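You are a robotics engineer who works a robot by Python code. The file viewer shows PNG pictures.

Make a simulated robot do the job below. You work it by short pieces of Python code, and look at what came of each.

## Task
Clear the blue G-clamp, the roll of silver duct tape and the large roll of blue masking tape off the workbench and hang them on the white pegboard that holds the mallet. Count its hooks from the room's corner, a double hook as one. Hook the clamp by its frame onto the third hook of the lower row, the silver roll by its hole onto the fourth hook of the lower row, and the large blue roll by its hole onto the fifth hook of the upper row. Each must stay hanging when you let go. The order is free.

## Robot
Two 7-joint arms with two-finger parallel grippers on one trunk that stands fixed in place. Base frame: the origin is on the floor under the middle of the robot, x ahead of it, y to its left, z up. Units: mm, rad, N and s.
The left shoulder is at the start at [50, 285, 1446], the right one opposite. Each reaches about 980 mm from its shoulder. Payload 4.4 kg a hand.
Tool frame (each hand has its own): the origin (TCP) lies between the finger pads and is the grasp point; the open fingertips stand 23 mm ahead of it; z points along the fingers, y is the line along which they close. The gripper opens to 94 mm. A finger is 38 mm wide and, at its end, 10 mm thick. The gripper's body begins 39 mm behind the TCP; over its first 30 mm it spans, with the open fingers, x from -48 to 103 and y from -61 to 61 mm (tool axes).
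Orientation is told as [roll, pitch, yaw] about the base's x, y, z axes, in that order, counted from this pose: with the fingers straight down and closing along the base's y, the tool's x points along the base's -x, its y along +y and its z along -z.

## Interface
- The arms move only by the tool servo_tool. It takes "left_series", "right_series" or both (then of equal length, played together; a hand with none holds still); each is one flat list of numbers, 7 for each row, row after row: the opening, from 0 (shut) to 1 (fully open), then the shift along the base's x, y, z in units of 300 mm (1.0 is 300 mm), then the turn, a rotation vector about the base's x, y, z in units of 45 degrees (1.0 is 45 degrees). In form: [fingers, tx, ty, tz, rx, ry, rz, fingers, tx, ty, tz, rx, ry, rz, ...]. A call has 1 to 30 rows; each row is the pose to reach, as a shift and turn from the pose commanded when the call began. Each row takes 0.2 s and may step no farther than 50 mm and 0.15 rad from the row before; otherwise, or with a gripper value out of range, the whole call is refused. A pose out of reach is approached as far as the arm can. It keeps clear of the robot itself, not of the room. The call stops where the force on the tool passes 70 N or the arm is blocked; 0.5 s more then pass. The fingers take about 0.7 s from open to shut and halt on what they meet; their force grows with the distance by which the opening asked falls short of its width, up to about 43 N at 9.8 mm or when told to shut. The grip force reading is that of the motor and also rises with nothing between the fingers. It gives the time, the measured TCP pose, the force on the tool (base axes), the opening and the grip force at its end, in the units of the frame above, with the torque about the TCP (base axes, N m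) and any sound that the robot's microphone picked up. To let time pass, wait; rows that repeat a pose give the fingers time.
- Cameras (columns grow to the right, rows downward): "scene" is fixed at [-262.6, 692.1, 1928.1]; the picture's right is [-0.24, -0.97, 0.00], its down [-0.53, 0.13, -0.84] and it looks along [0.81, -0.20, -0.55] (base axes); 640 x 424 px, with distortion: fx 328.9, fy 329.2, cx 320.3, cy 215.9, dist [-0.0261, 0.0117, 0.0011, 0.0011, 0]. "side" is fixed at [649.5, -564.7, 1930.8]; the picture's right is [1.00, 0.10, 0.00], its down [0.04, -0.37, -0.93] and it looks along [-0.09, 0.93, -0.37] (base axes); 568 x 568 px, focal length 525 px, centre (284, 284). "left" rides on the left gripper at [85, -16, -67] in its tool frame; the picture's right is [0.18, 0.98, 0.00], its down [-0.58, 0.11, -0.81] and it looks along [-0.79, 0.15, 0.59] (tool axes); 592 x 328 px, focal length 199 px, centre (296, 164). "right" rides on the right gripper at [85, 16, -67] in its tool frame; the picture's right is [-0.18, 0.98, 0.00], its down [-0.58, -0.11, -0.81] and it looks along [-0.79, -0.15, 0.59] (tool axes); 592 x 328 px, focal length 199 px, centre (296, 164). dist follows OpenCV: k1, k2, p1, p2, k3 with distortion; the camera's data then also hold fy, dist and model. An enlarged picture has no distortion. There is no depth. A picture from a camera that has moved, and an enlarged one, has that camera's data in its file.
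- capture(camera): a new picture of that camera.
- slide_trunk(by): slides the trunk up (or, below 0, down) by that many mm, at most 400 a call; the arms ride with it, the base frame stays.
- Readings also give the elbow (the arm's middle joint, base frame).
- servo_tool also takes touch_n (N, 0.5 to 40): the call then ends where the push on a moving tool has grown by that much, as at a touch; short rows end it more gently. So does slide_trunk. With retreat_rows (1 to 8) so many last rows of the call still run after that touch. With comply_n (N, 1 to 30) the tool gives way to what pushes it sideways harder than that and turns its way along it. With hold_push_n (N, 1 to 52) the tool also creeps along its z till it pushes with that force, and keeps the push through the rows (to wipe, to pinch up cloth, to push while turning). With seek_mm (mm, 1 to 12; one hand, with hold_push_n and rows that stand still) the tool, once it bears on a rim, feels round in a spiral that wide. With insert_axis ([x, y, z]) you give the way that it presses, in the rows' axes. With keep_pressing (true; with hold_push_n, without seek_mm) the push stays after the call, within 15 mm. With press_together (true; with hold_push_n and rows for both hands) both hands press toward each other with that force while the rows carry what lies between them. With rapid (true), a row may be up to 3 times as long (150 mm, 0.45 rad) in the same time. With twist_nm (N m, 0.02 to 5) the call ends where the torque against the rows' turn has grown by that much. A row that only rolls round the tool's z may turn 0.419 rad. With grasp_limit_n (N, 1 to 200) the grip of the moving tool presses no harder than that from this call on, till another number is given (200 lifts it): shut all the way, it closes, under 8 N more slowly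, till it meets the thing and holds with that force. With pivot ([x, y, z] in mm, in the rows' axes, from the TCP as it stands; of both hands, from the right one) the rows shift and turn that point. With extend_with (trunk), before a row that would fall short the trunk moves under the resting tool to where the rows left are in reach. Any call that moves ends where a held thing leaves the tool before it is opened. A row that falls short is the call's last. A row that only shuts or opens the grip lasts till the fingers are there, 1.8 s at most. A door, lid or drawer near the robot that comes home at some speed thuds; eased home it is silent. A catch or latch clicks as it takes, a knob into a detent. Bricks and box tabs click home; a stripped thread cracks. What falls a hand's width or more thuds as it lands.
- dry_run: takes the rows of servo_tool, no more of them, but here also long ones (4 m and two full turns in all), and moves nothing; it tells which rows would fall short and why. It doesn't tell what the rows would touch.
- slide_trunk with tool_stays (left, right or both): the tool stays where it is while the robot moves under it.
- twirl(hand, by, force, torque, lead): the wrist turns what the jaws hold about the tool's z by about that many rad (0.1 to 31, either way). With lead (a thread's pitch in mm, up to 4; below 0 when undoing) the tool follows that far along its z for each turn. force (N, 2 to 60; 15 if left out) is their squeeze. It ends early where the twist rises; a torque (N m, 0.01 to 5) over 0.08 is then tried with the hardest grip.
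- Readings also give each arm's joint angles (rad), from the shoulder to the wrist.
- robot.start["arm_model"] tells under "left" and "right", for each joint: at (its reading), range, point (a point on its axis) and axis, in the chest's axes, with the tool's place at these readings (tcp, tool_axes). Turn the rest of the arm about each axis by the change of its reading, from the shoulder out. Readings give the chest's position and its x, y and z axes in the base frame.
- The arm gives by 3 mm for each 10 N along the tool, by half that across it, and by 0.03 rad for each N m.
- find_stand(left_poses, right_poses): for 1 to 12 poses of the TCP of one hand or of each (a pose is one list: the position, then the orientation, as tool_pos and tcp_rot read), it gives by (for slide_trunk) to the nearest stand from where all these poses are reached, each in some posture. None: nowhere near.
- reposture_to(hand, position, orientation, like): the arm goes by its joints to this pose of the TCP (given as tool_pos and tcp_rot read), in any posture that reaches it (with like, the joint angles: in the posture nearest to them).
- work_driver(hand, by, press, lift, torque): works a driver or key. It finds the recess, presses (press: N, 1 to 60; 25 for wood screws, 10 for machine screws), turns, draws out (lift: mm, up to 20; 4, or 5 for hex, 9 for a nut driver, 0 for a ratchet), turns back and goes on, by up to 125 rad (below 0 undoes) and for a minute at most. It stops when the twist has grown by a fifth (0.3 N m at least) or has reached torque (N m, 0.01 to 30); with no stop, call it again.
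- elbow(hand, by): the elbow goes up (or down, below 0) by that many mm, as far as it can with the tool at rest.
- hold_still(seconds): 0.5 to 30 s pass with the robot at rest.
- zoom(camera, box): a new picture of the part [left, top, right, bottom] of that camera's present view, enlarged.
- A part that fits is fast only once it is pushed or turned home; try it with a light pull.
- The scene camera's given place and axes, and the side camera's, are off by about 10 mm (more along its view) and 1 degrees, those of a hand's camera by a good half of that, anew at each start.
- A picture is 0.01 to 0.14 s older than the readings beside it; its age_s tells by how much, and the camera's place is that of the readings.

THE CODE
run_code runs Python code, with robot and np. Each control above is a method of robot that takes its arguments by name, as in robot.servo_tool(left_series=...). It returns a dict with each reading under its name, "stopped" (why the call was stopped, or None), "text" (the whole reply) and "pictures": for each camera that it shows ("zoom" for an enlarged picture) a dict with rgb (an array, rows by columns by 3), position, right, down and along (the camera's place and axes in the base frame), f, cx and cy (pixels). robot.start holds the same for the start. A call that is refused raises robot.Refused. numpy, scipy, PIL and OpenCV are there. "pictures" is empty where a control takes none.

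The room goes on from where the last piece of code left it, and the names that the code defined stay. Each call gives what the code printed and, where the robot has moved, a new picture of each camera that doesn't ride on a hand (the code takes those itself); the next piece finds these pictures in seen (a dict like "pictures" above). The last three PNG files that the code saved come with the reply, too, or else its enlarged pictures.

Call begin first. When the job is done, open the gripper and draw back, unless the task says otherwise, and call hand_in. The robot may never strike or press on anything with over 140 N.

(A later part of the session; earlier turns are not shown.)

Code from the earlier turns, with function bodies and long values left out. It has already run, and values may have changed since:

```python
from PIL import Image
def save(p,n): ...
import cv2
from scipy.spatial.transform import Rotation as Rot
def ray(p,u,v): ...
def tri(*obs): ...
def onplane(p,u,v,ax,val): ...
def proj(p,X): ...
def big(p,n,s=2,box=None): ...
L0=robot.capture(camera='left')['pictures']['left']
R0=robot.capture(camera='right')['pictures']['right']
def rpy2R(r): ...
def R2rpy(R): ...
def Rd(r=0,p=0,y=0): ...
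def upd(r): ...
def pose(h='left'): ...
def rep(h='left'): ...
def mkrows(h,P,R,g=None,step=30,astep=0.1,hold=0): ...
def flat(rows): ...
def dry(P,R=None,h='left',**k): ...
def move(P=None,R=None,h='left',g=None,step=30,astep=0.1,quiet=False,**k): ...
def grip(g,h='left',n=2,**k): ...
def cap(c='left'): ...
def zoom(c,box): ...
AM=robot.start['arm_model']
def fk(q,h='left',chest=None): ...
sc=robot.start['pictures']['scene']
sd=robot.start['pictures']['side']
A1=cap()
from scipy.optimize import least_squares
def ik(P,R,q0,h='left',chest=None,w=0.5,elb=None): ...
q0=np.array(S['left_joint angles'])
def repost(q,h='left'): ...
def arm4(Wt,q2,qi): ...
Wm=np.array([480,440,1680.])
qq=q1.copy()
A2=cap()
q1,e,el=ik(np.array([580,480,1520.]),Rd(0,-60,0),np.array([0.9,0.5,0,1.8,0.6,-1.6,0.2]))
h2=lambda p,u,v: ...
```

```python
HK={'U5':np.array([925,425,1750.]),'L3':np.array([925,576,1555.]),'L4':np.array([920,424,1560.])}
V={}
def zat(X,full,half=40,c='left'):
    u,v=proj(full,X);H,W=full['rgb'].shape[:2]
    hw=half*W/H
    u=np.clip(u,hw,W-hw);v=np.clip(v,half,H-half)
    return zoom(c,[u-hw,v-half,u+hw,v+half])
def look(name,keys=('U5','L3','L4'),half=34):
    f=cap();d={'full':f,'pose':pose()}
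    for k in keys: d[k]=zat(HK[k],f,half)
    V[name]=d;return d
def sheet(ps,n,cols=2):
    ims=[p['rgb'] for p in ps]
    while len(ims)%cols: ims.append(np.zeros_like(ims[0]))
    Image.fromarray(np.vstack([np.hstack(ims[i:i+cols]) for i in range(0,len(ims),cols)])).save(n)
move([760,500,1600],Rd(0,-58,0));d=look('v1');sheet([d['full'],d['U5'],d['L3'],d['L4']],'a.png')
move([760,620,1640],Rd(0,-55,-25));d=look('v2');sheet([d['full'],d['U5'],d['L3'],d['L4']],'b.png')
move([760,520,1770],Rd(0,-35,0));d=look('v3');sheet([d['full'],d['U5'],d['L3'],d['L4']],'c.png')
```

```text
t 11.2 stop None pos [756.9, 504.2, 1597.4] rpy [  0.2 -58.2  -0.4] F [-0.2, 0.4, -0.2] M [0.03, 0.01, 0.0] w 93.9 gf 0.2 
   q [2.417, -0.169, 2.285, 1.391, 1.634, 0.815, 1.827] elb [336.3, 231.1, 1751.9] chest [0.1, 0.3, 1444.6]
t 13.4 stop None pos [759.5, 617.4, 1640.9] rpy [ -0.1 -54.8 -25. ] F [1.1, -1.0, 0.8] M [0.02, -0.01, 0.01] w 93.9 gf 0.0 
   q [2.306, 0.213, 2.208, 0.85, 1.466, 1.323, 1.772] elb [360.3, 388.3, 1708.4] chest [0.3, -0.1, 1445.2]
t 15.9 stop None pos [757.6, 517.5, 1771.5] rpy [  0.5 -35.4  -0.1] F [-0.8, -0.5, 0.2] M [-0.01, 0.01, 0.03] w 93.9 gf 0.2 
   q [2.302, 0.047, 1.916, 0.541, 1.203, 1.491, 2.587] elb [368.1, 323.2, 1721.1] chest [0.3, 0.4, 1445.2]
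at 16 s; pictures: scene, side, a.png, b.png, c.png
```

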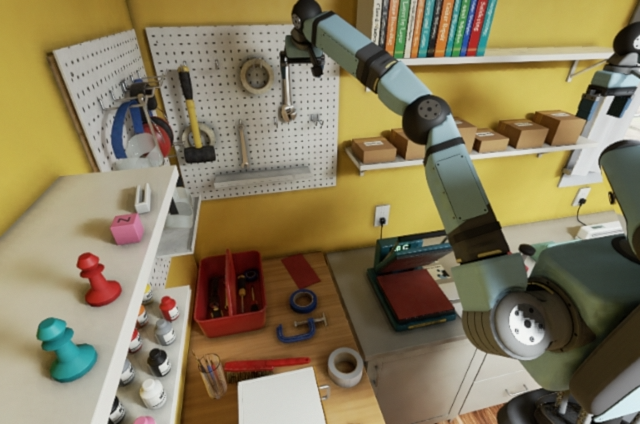

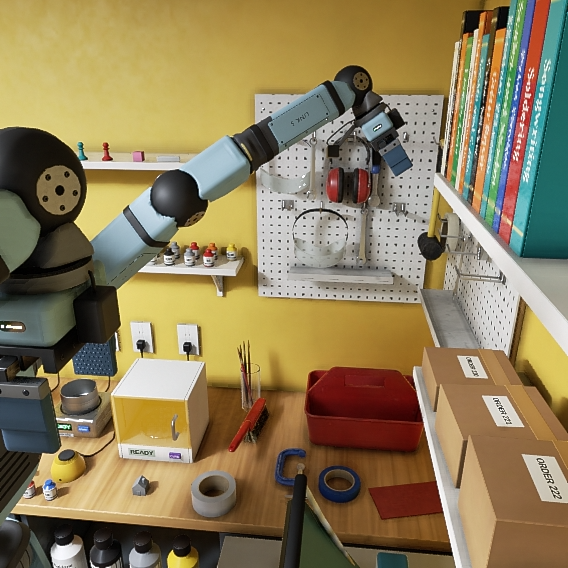

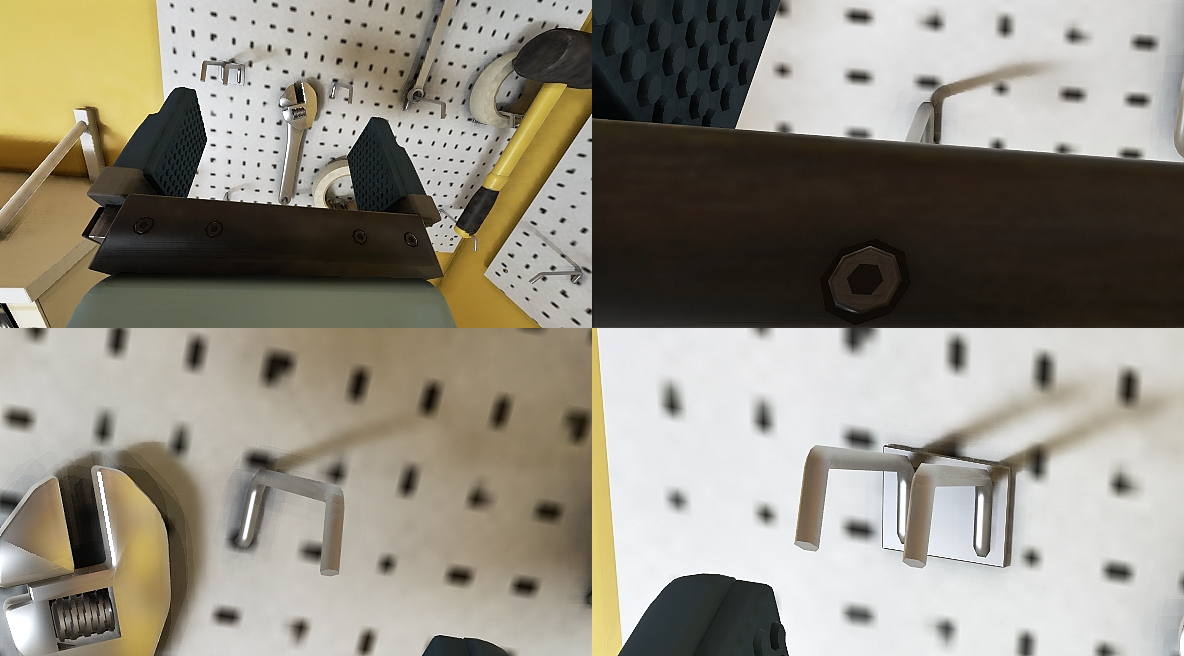

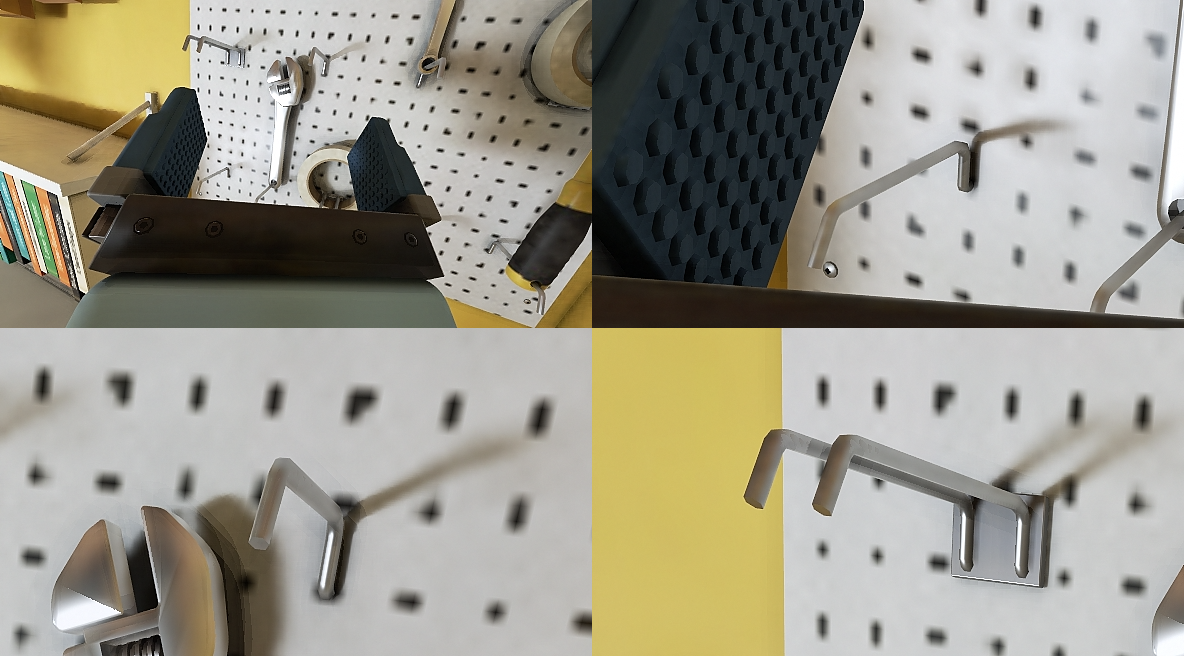

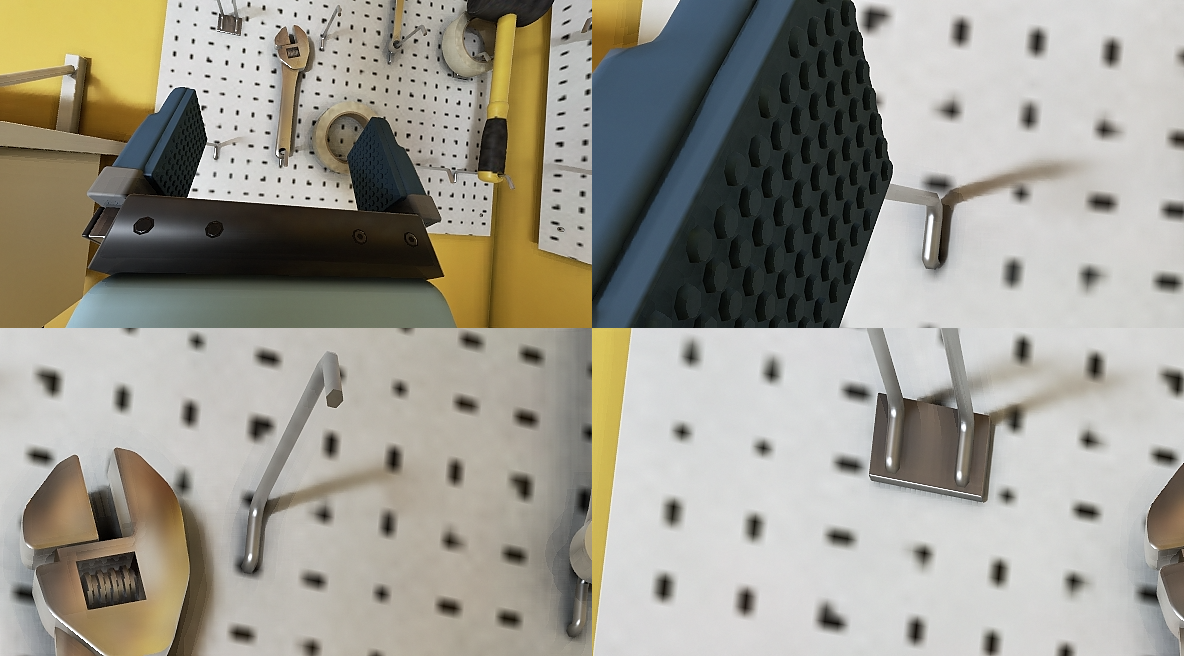

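```python
move([760,450,1740],Rd(0,-55,0));d=look('v4',keys=('U5',),half=40);a=[d['full'],d['U5']]
move([760,560,1750],Rd(0,-55,-20));d=look('v5',keys=('U5',),half=40);sheet(a+[d['full'],d['U5']],'a.png')
move([740,440,1620],Rd(0,-50,15));d=look('v6');sheet([d['full'],d['U5'],d['L3'],d['L4']],'b.png')
```

```text
t 17.9 stop None pos [762.9, 452.2, 1739.3] rpy [ -0.7 -54.8   0.7] F [-0.5, 0.2, 0.2] M [0.0, 0.02, 0.0] w 93.9 gf 0.1 
   q [2.407, -0.244, 2.053, 1.107, 1.442, 1.065, 2.29] elb [333.4, 203.0, 1743.5] chest [0.3, 0.4, 1444.3]
t 19.3 stop None pos [757.7, 560.0, 1751.5] rpy [  0.4 -54.8 -20.3] F [-1.4, -0.3, -0.2] M [-0.02, -0.03, -0.01] w 93.9 gf 0.0 
   q [2.377, 0.11, 2.11, 0.763, 1.45, 1.342, 2.032] elb [344.6, 348.3, 1735.7] chest [-0.5, -0.9, 1444.6]
t 22.6 stop None pos [741.6, 440.2, 1619.3] rpy [  0.  -50.4  14.8] F [0.5, -0.4, 0.8] M [0.05, -0.01, 0.01] w 93.9 gf 0.1 
   q [1.621, -0.377, 0.923, 1.422, 2.204, 1.538, 2.552] elb [445.6, 143.2, 1475.6] chest [-0.4, -0.7, 1443.7]
at 23 s; pictures: scene, side, a.png, b.png
```

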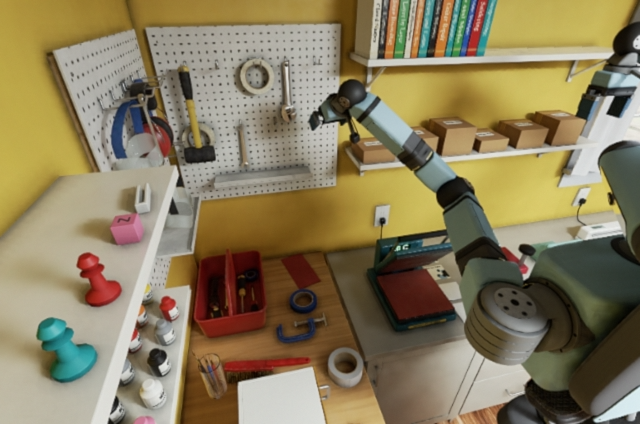

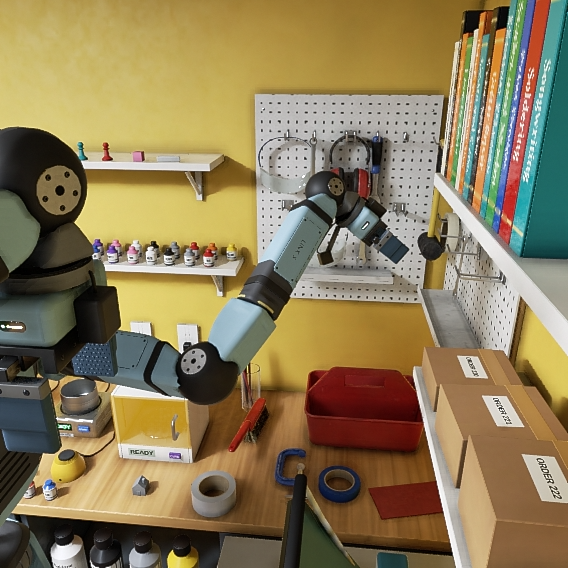

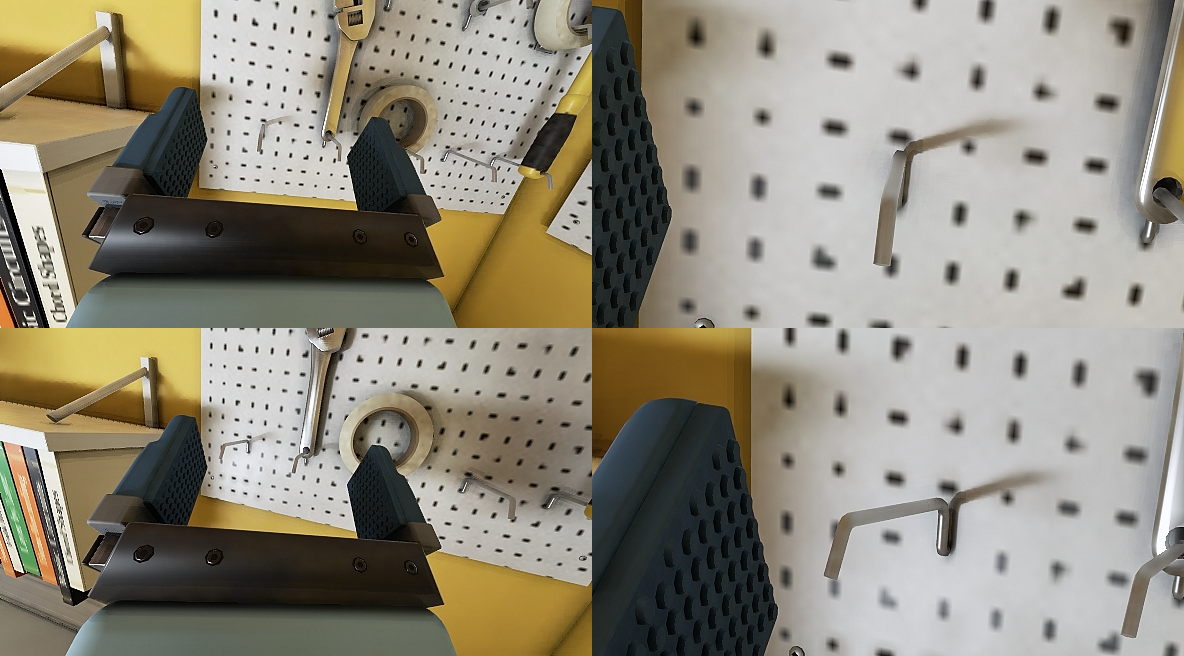

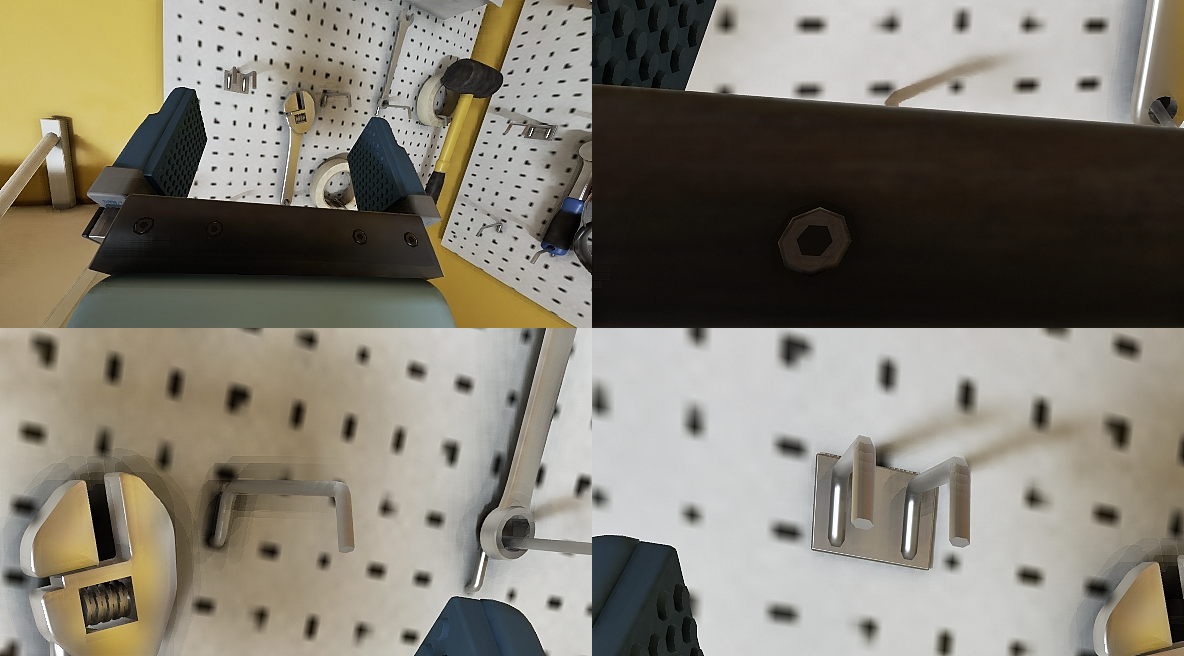

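```python
OBS=[]
def ob(v,k,**pts):
    for n,(u,w) in pts.items(): OBS.append((k+n,V[v][k],u%592,w%328))
ob('v1','L3',tip=(329,571),bend=(334,494),root=(259,478),top=(243,541))
ob('v1','L4',tipA=(806,545),bendA=(816,457),tipB=(914,562),bendB=(924,477),topA=(903,540),topB=(982,552),cA=(883,550),cB=(1004,566))
ob('v2','U5',tip=(816,266),bend=(832,210),root=(962,148),top=(964,187))
ob('v2','L3',tip=(259,543),bend=(283,467),root=(337,522),top=(326,594))
ob('v2','L4',tipA=(753,503),bendA=(775,438),tipB=(822,510),bendB=(845,443),topA=(966,567),topB=(1021,573),cA=(951,576),cB=(1040,586))
ob('v3','U5',root=(934,202),top=(931,263))
ob('v3','L3',tip=(335,399),bend=(329,360),root=(259,508),top=(251,566))
ob('v3','L4',topA=(892,468),topB=(961,481),cA=(869,474),cB=(984,495))
ob('v4','U5',tip=(882,263),bend=(888,203),root=(902,155))
ob('v5','U5',tip=(830,577),bend=(846,519),root=(942,505),top=(943,552))
ob('v6','L3',tip=(346,548),bend=(340,488),root=(228,487),top=(217,541))
ob('v6','L4',tipA=(862,523),bendA=(863,445),tipB=(960,541),bendB=(959,466),topA=(836,543),topB=(908,555),cA=(812,549),cB=(929,569))
CAL=np.zeros(6)
def cor(p,c=None):
    c=CAL if c is None else c
    C=np.array([p['right'],p['down'],p['along']],float).T
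    q=dict(p);q['position']=np.array(p['position'])+C@c[:3]
    C=C@Rot.from_rotvec(np.radians(c[3:])).as_matrix()
    q['right'],q['down'],q['along']=C.T;return q
def BA(OBS,show=True):
    names=sorted({o[0] for o in OBS})
    X0=np.array([tri(*[o[1:] for o in OBS if o[0]==n])[0] for n in names])
    def f(x):
        X=x[6:].reshape(-1,3);r=[]
        for n,p,u,v in OBS:
            q=cor(p,x[:6]);Xi=X[names.index(n)]
            r+=list((proj(q,Xi)-[u,v])/p['f']*np.linalg.norm(Xi-q['position'])/0.8)
        return np.r_[r,x[:3]/4,x[3:6]/0.5]
    s=least_squares(f,np.r_[np.zeros(6),X0.ravel()])
    X=s.x[6:].reshape(-1,3)
    if show:
        print('cal',s.x[:6],'rms mm',0.8*np.sqrt(np.mean(s.fun[:-6]**2)),'sd',np.sqrt(np.diag(np.linalg.inv(s.jac.T@s.jac)))[:9])
        for n,a,b in zip(names,X0,X):print(n,a,b.round(1))
    return s.x[:6],dict(zip(names,X))
CAL,PT=BA(OBS)
```

```text
cal [ 8.655  1.615 -5.621  0.007  0.453  0.448] rms mm 0.5653121843693785 sd [2.311 2.386 1.255 0.159 0.261 0.125 0.984 1.811 2.016]
L3bend [ 904.9  577.7 1553.9] [ 901.1  590.3 1551.9]
L3root [ 974.5  577.5 1550.9] [ 971.6  590.7 1548.7]
L3tip [ 895.8  577.7 1571.8] [ 892.   590.2 1570. ]
L3top [ 976.7  577.5 1570.4] [ 973.9  590.5 1568.4]
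L4bendA [ 887.8  415.2 1555.6] [ 890.3  424.  1552.3]
L4bendB [ 888.7  436.9 1555.5] [ 890.4  446.6 1552.3]
L4cA [ 972.1  407.9 1574.7] [ 973.   418.  1571.5]
L4cB [ 972.8  443.2 1574.1] [ 973.1  454.2 1571.1]
L4tipA [ 880.1  415.5 1572.8] [ 882.3  424.2 1570. ]
L4tipB [ 880.6  437.2 1572.7] [ 882.1  446.8 1570. ]
L4topA [ 971.6  414.3 1571.4] [ 972.5  424.6 1568.1]
L4topB [ 972.1  436.2 1571.1] [ 972.4  447.  1568. ]
U5bend [ 896.   426.7 1756.7] [ 897.4  436.3 1755.4]
U5root [ 963.8  427.1 1753.8] [ 966.6  436.6 1752.6]
U5tip [ 888.4  427.  1773.8] [ 889.8  436.4 1773. ]
U5top [ 967.8  426.6 1773.6] [ 972.3  435.2 1773.1]
at 23 s; pictures: none, as the robot has not moved
```

```python
move([680,500,1600],Rd(0,-50,0))
Fo=zoom('left',[130,60,450,237]);Fo_pose=pose()
Fo1=zoom('left',[140,70,250,131]);Fo2=zoom('left',[320,100,430,161])
grip(0.0,n=5)
Fc=zoom('left',[220,80,360,158]);Fc_pose=pose()
def t2b(ps,x): return ps[0]+ps[1]@np.array(x,float)
def draw(p,pts,c=None,col=(255,0,0),img=None):
    im=p['rgb'].copy() if img is None else img
    for X in pts:
        u,v=proj(cor(p,c),X);cv2.circle(im,(int(round(u)),int(round(v))),3,col,1)
    return im
ims=[]
for p,ps,w in((Fo,Fo_pose,47),(Fc,Fc_pose,0),(Fo1,Fo_pose,47),(Fo2,Fo_pose,47)):
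    pts=[t2b(ps,[x,s*w,23]) for x in(-19,19) for s in(-1,1)]
    im=draw(p,pts,np.zeros(6));im=draw(p,pts,CAL,(0,255,0),im);ims.append({'rgb':im})
sheet(ims,'a.png')
```

```text
t 23.8 stop None pos [679.8, 500.1, 1596.1] rpy [  0.1 -50.1  -0.4] F [0.6, 0.2, 0.8] M [-0.03, 0.02, 0.01] w 93.9 gf 0.0 
   q [1.604, -0.272, 0.965, 1.578, 2.396, 1.792, 2.187] elb [458.9, 187.3, 1469.8] chest [0.8, -0.1, 1444.5]
t 25.6 stop None pos [679.3, 500.3, 1596.0] rpy [  0.1 -50.   -0.2] F [0.0, 0.6, 0.7] M [0.03, -0.03, -0.01] w 0.0 gf 33.5 
   q [1.602, -0.272, 0.965, 1.578, 2.396, 1.794, 2.187] elb [458.9, 187.3, 1469.8] chest [0.5, 0.0, 1444.6]
at 26 s; pictures: scene, side, a.png
```

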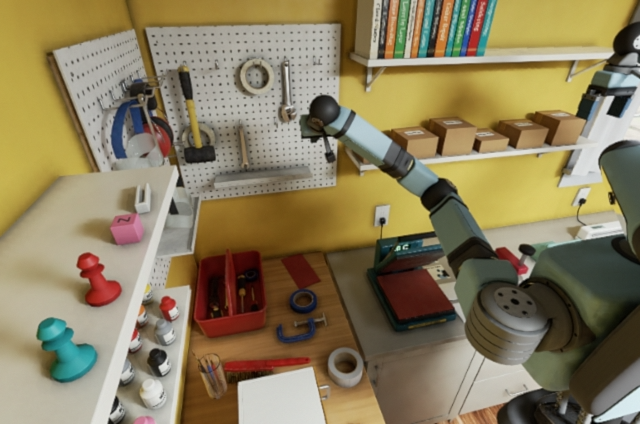

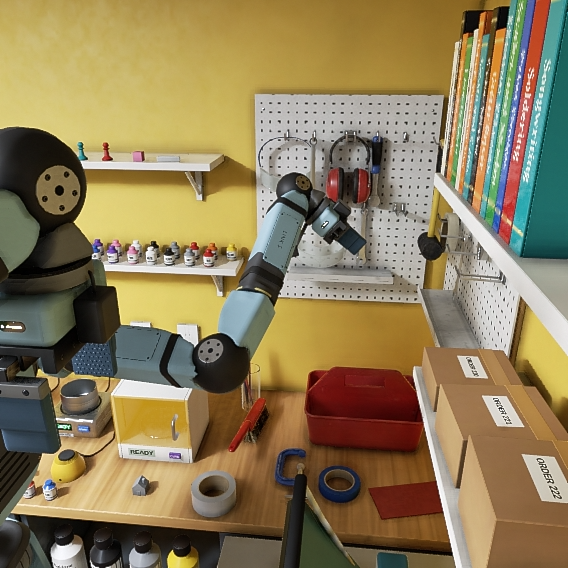

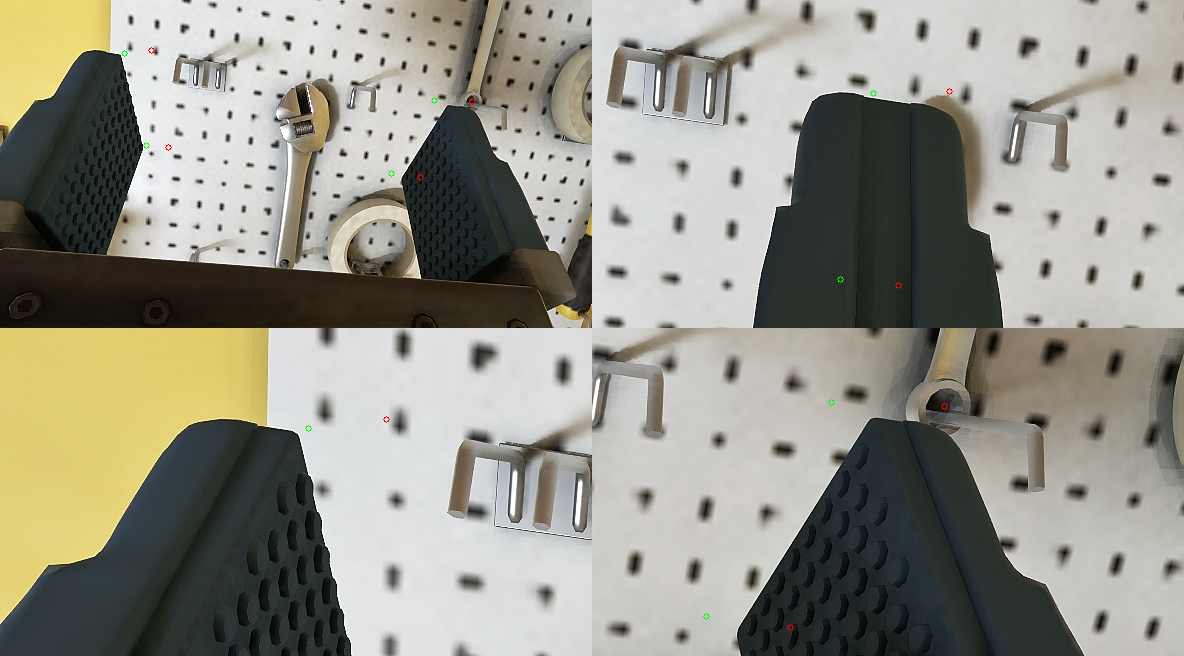

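```python
FO=[(Fc,Fc_pose,0,'s',-1,867,97),(Fc,Fc_pose,0,'s',1,912,103),(Fc,Fc_pose,0,'h',-1,777,207),(Fc,Fc_pose,0,'h',1,990,235),
(Fo1,Fo_pose,47,'s',-1,258,426),(Fo1,Fo_pose,47,'h',-1,49,565),(Fo2,Fo_pose,47,'s',1,905,421),(Fo2,Fo_pose,47,'h',1,1046,584)]
def BA2(OBS):
    names=sorted({o[0] for o in OBS})
    X0=np.array([tri(*[o[1:] for o in OBS if o[0]==n])[0] for n in names])
    def f(x):
        X=x[12:].reshape(-1,3);r=[]
        for n,p,u,v in OBS:
            q=cor(p,x[:6]);Xi=X[names.index(n)]
            r+=list((proj(q,Xi)-[u,v])/p['f']*np.linalg.norm(Xi-q['position'])/0.8)
        for p,ps,w,k,s,u,v in FO:
            a=x[6:9] if k=='s' else x[9:12]
            Xi=t2b(ps,[a[0],s*(w+a[1]),a[2]]);q=cor(p,x[:6])
            r+=list((proj(q,Xi)-[u%592,v%328])/p['f']*np.linalg.norm(Xi-q['position'])/0.4)
        return np.r_[r,(x[8]-23)/1.0,(x[6]-18)/1.5,x[:3]/5,x[3:6]/0.5]
    s=least_squares(f,np.r_[np.zeros(6),18,3,23,19,13,5,X0.ravel()])
    X=s.x[12:].reshape(-1,3)
    print('cal',s.x[:12],'rms',np.sqrt(np.mean(s.fun**2)),'sd',np.sqrt(np.diag(np.linalg.inv(s.jac.T@s.jac)))[:6])
    for n,b in zip(names,X):print(n,b.round(1))
    return s.x[:6],dict(zip(names,X))
CAL,PT=BA2(OBS)
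dry([600,520,1250],Rd(0,0,0))
```

```text
cal [ 7.136 -1.263 -2.416  0.105  0.432  0.348 21.747  3.196 21.16  22.263 11.86  -0.669] rms 0.8051275236855095 sd [0.434 1.172 0.973 0.141 0.173 0.101]
L3bend [ 902.4  587.7 1550.2]
L3root [ 972.3  587.9 1547. ]
L3tip [ 893.4  587.6 1568.2]
L3top [ 974.6  587.9 1566.5]
L4bendA [ 890.8  423.2 1551. ]
L4bendB [ 891.   445.5 1551. ]
L4cA [ 973.2  417.  1569.9]
L4cB [ 973.4  452.8 1569.4]
L4tipA [ 882.9  423.4 1568.5]
L4tipB [ 882.8  445.7 1568.5]
L4topA [ 972.8  423.5 1566.6]
L4topB [ 972.8  445.7 1566.4]
U5bend [ 899.1  434.6 1753.1]
U5root [ 967.4  435.3 1750. ]
U5tip [ 891.5  434.8 1770.6]
U5top [ 972.7  434.  1770.1]
every row is in reach
at 26 s; pictures: scene, side
```

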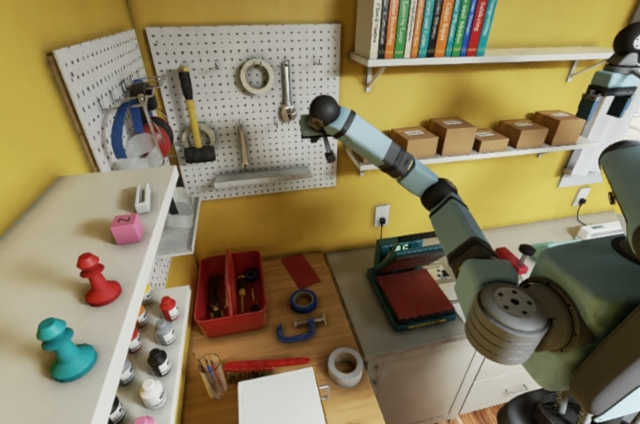

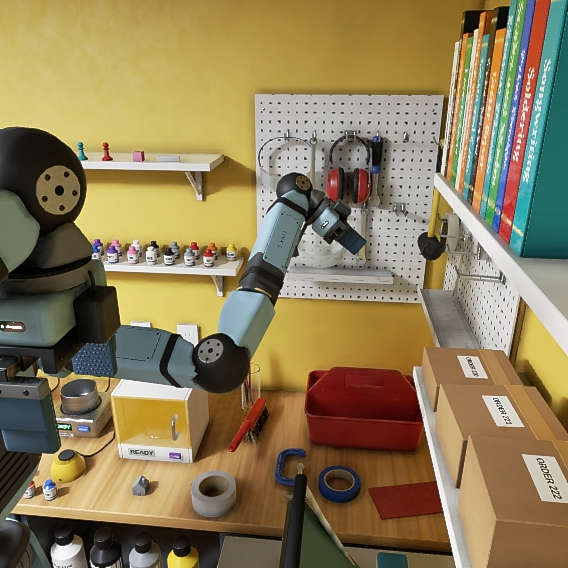

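```python
print('press handle',tri((sc,379,241),(sd,301,476)))
print('press handle',tri((R0,718/2,75/2),(sd,301,476)),tri((R0,718/2,102/2),(sd,301,476)),tri((R0,718/2,102/2),(L0,305/2,30/2)))
print('brush top',tri((sc,196,355),(sd,244,341)))
grip(1.0,n=1)
move([580,520,1400],Rd(0,-20,0))
B0=cap();big(B0,'l.png')
```

```text
press handle (array([ 604.7,  257.4, 1196.5]), [0.1, 0.1])
press handle (array([ 587.7,  229.4, 1202.8]), [22.7, 22.7]) (array([ 601.9,  218.8, 1225.4]), [6.2, 6.2]) (array([ 587. ,  211.3, 1244.2]), [0.5, 0.5])
brush top (array([ 363.7,  905.7, 1123.9]), [23.1, 23.1])
t 26.6 stop None pos [679.3, 500.3, 1596.0] rpy [  0.1 -50.   -0.3] F [0.2, -0.8, -0.5] M [0.03, -0.03, 0.01] w 93.9 gf 0.0 
   q [1.602, -0.272, 0.965, 1.578, 2.396, 1.794, 2.187] elb [458.9, 187.3, 1469.8] chest [0.5, 0.0, 1444.6]
t 28.6 stop None pos [582.1, 518.6, 1398.1] rpy [ -0.2 -19.8   0.4] F [-0.4, -0.5, 0.3] M [0.0, 0.01, 0.0] w 93.9 gf 0.1 
   q [1.299, -0.284, 0.986, 1.801, 2.119, 2.021, 1.937] elb [447.0, 185.2, 1349.0] chest [-0.0, 0.0, 1446.5]
at 29 s; pictures: scene, side, l.png
```

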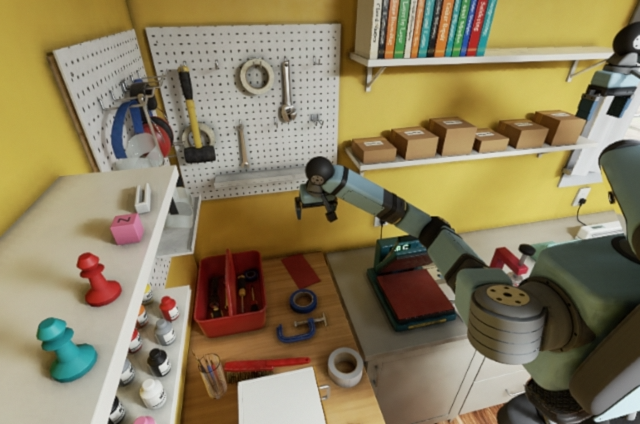

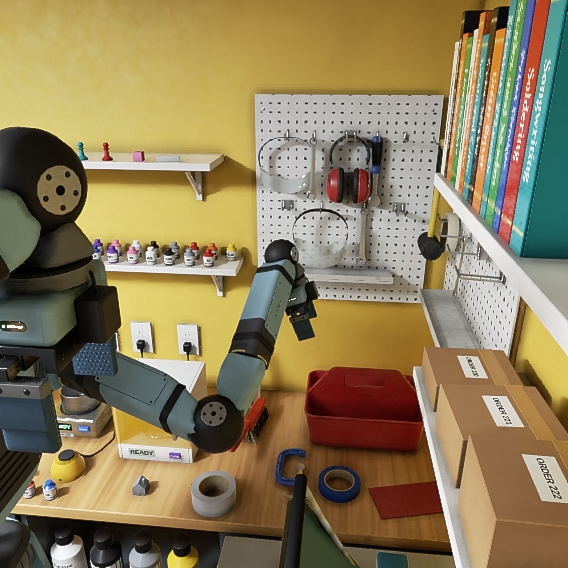

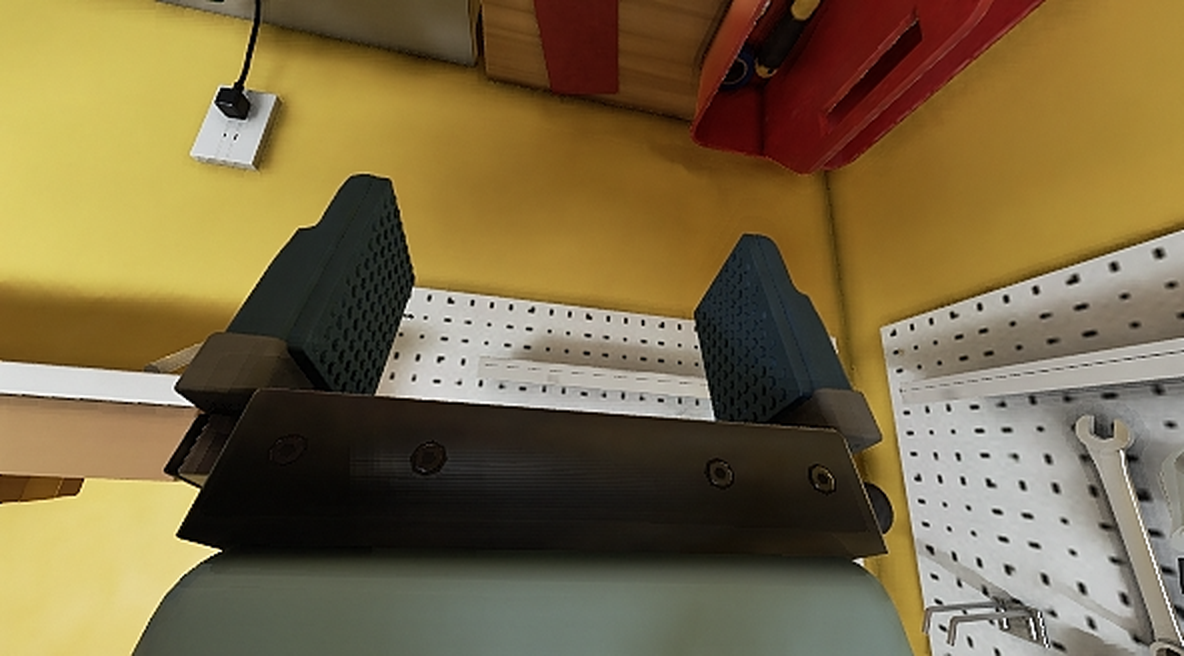

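```python
upd(robot.elbow(hand='left',by=150));rep()
dry([540,530,1150],Rd(0,10,0))
move([560,530,1270],Rd(0,0,0))
move([540,530,1130],Rd(0,10,0))
B1=cap();big(B1,'l.png')
```

```text
t 29.9 stop None pos [582.6, 518.1, 1398.5] rpy [ -0.1 -19.8   0.4] F [0.2, -0.9, 0.3] M [-0.04, 0.06, -0.04] w 93.9 gf 0.1 
   q [1.595, -0.405, 1.342, 1.799, 1.84, 1.73, 1.808] elb [443.8, 137.3, 1459.0] chest [-0.1, -0.0, 1445.6]
every row is in reach
t 31.5 stop None pos [558.6, 530.9, 1271.4] rpy [ 0.   0.2 -0.2] F [0.0, 0.3, 0.2] M [0.01, -0.01, 0.0] w 93.9 gf 0.1 
   q [1.405, -0.37, 1.401, 1.719, 1.705, 1.702, 1.81] elb [442.0, 153.6, 1385.4] chest [-0.6, -0.2, 1445.7]
t 33.1 stop None pos [536.1, 531.9, 1134.1] rpy [-0.2  9.5 -0.2] F [-0.1, 0.3, 1.6] M [-0.01, -0.03, 0.01] w 93.9 gf 0.0 
   q [1.227, -0.36, 1.497, 1.635, 1.735, 1.593, 1.869] elb [426.1, 157.3, 1310.9] chest [-0.6, -0.2, 1445.6]
at 33 s; pictures: scene, side, l.png
```

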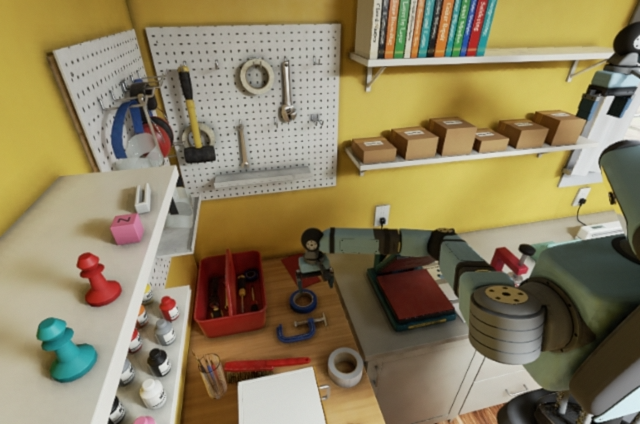

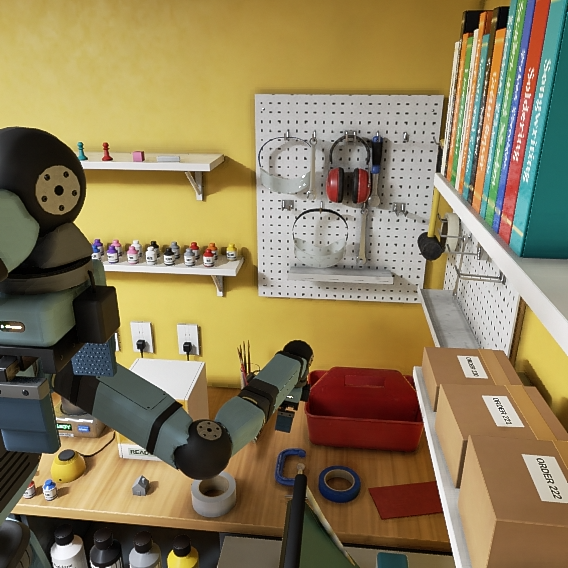

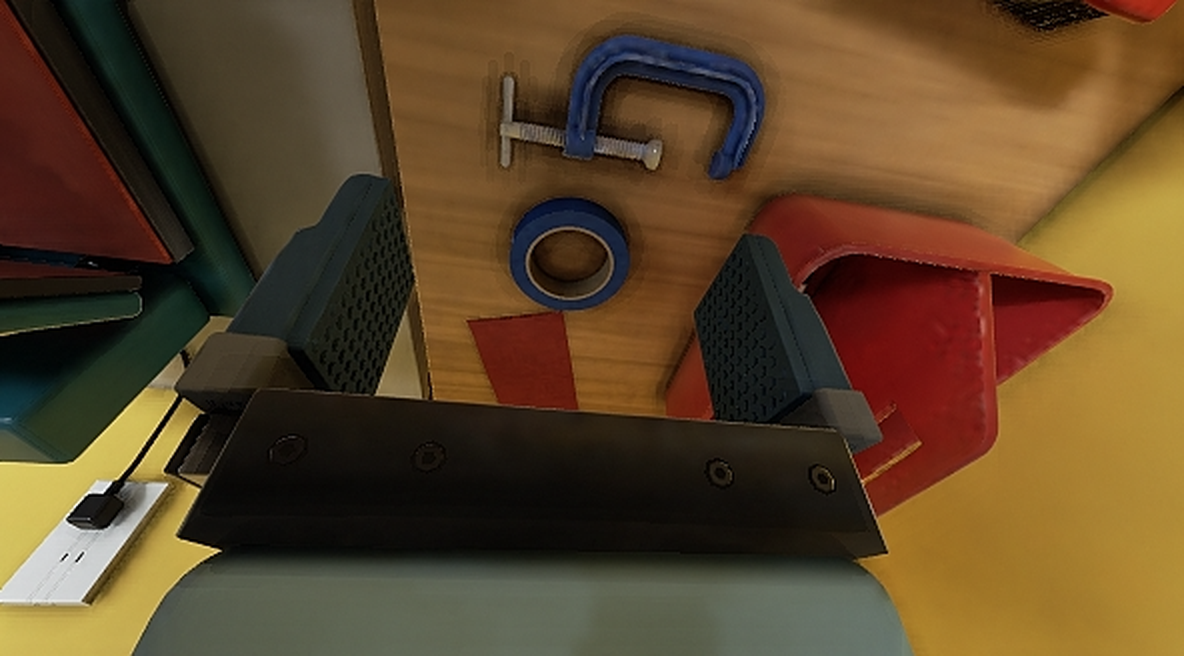

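```python
B1c=zoom('left',[240,5,395,95]);B1b=zoom('left',[225,88,350,160])
move([590,520,1050],Rd(0,20,0))
B2=cap();B2c=zat([570,570,915],cor(B2),62);B2b=zat([670,535,930],cor(B2),52)
sheet([B1c,B1b,B2c,B2b],'a.png');big(B2,'l.png')
```

```text
t 34.5 stop None pos [591.8, 517.4, 1050.3] rpy [ 0.6 20.3  0.4] F [0.0, 0.8, 0.1] M [0.0, 0.01, 0.02] w 93.9 gf 0.1 
   q [1.147, -0.267, 1.511, 1.26, 1.642, 1.583, 2.159] elb [423.8, 192.8, 1276.7] chest [-0.6, -0.1, 1445.6]
at 34 s; pictures: scene, side, a.png, l.png
```

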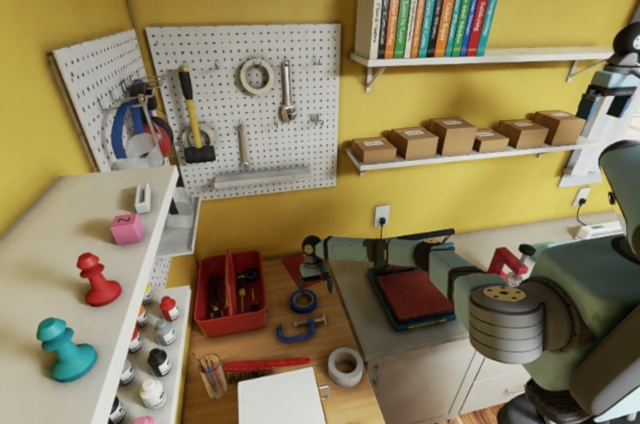

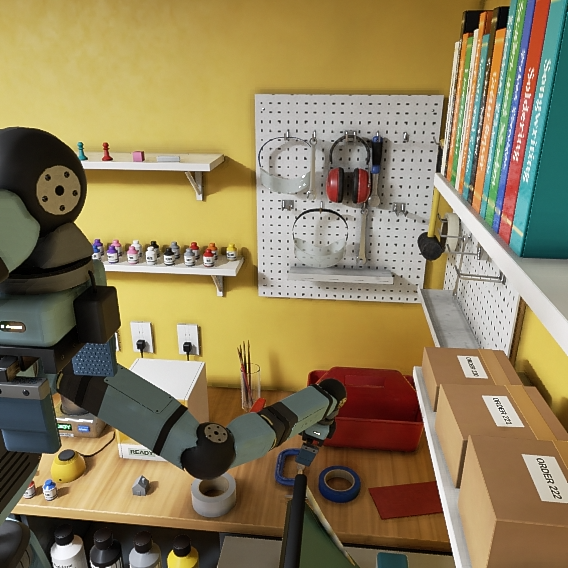

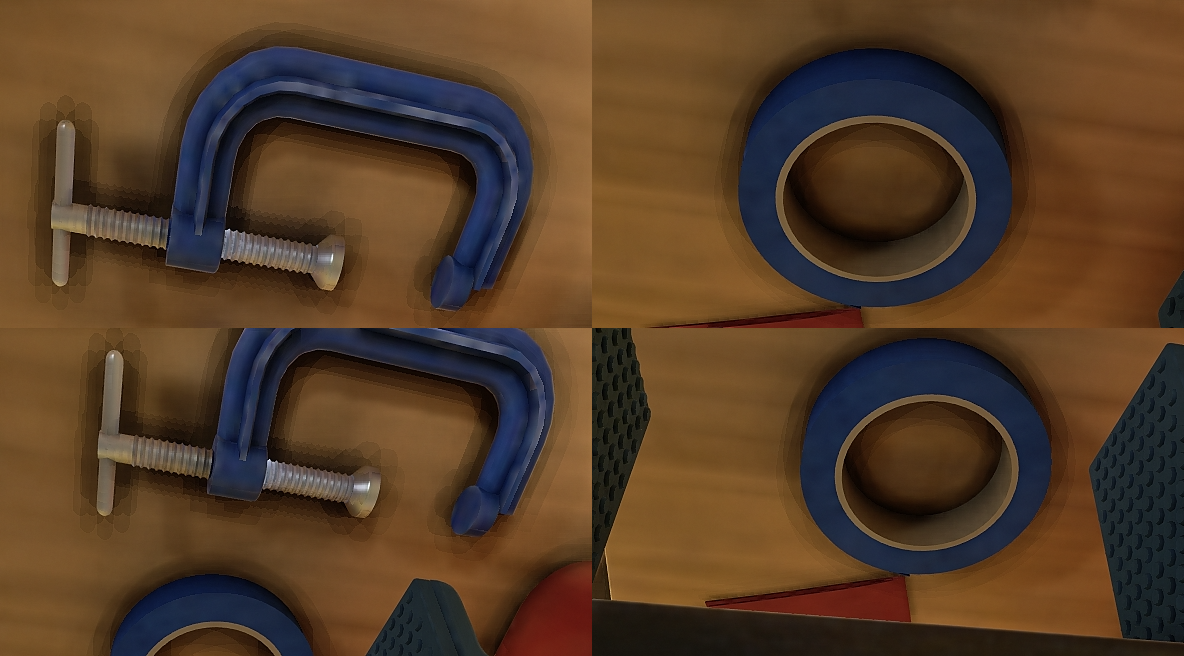

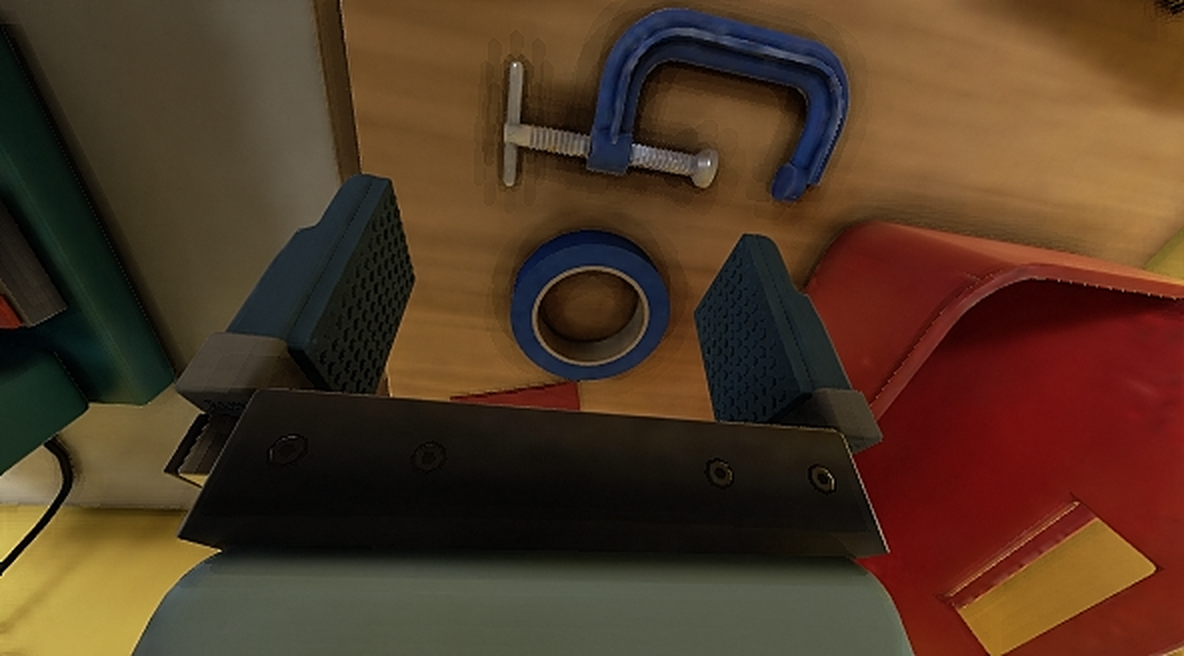

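```python
dry([520,470,1030],Rd(0,5,20))
move([520,470,1030],Rd(0,5,20))
B3=cap();B3c=zat([570,570,915],cor(B3),58);B3b=zat([670,535,930],cor(B3),40)
sheet([B3,B3c,B3b],'a.png')
```

```text
every row is in reach
t 36.8 stop None pos [521.2, 471.6, 1029.2] rpy [ 0.   4.9 19.9] F [0.4, 0.7, 0.4] M [-0.03, 0.01, 0.02] w 93.9 gf 0.0 
   q [1.562, -0.319, 2.222, 1.665, 1.564, 0.969, 2.166] elb [455.6, 168.4, 1432.6] chest [-0.7, 0.8, 1450.1]
at 37 s; pictures: scene, side, a.png
```

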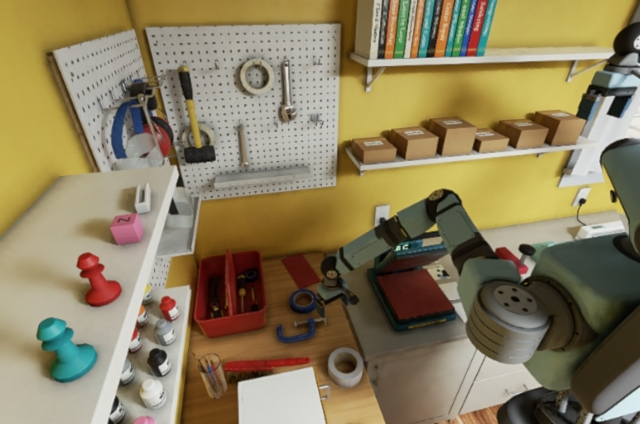

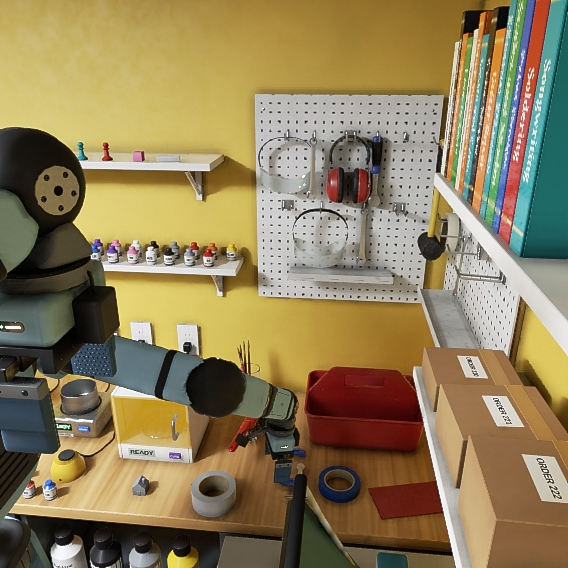

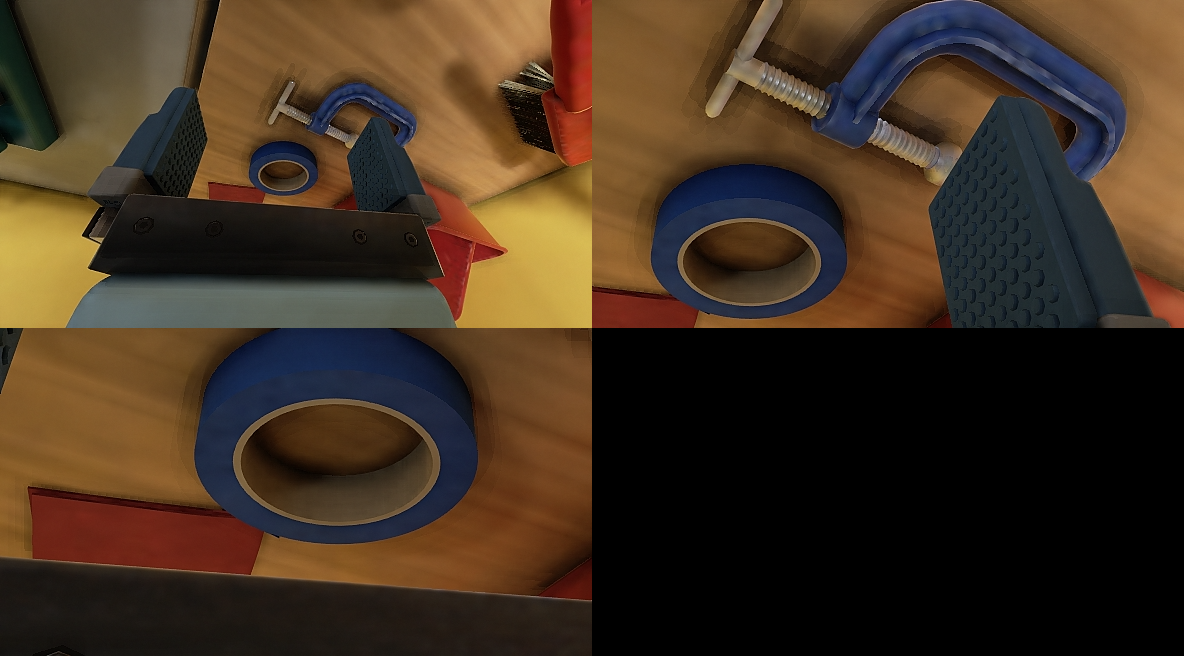

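```python
def bluehole(p,seed):
    im=cv2.GaussianBlur(p['rgb'],(3,3),0).astype(int)
    m=((im[...,2]-im[...,0])>0).astype(np.uint8)
    n,lab=cv2.connectedComponents(1-m,connectivity=4)
    reg=(lab==lab[seed[1]%328,seed[0]%592]).astype(np.uint8)
    c=max(cv2.findContours(reg,cv2.RETR_EXTERNAL,cv2.CHAIN_APPROX_NONE)[0],key=len)[:,0].astype(float)
    return c[::6]
def fitcirc(sets,x0):
    rs=[ray(cor(p),u,v) for p,c in sets for u,v in c]
    O=np.array([r[0] for r in rs]);D=np.array([r[1] for r in rs])
    def f(x):
        X=O+D*((x[2]-O[:,2])/D[:,2])[:,None];return np.linalg.norm(X[:,:2]-x[:2],axis=1)-x[3]
    s=least_squares(f,x0);return s.x.round(1),round(float(np.sqrt(np.mean(s.fun**2))),2)
sets=[(B1b,bluehole(B1b,(876,200))),(B2b,bluehole(B2b,(927,470))),(B3b,bluehole(B3b,(335,460)))]
bc,e=fitcirc(sets,[670,535,930,40]);print(bc,e)
def P2(p,u,v): return (cor(p),u%592,v%328)
for p,pts in((B1b,[(738,195),(1012,195),(875,307),(875,78)]),(B3b,[(194,455),(478,458),(335,544),(335,369)])):
    print([np.linalg.norm(onplane(*P2(p,u,v),2,bc[2])[:2]-bc[:2]).round(1) for u,v in pts])
print('inner',[np.linalg.norm(onplane(*P2(B3b,u,v),2,bc[2])[:2]-bc[:2]).round(1) for u,v in [(241,462),(432,463)]])
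for z in (885,890,895,900,905): print(z,np.linalg.norm(onplane(*P2(B1b,875,48),2,z)[:2]-bc[:2]).round(1),np.linalg.norm(onplane(*P2(B1b,876,242),2,z)[:2]-bc[:2]).round(1))
print('T end a',tri(P2(B1c,65,124),P2(B2c,114,354),P2(B3,292,81)))
print('T end b',tri(P2(B1c,60,283),P2(B2c,105,512),P2(B3c,712,112)))
print('paper',tri(P2(B2b,706,604),P2(B3b,29,488),P2(B1,234,160)))
```

```text
[675.1 552.5 908.7  40.7] 0.7
[np.float64(56.5), np.float64(54.7), np.float64(56.8), np.float64(55.2)]
[np.float64(54.3), np.float64(56.5), np.float64(55.5), np.float64(55.7)]
inner [np.float64(36.4), np.float64(38.4)]
885 55.3 38.2
890 57.8 34.3
895 60.2 30.5
900 62.6 26.6
905 65.0 22.8
T end a (array([535.5, 489.7, 895.4]), [0.8, 0.9, 0.2])
T end b (array([593.5, 490.7, 901.4]), [1.4, 0.7, 0.9])
paper (array([781.4, 452.9, 885.7]), [0.6, 0.9, 0.6])
at 37 s; pictures: none, as the robot has not moved
```

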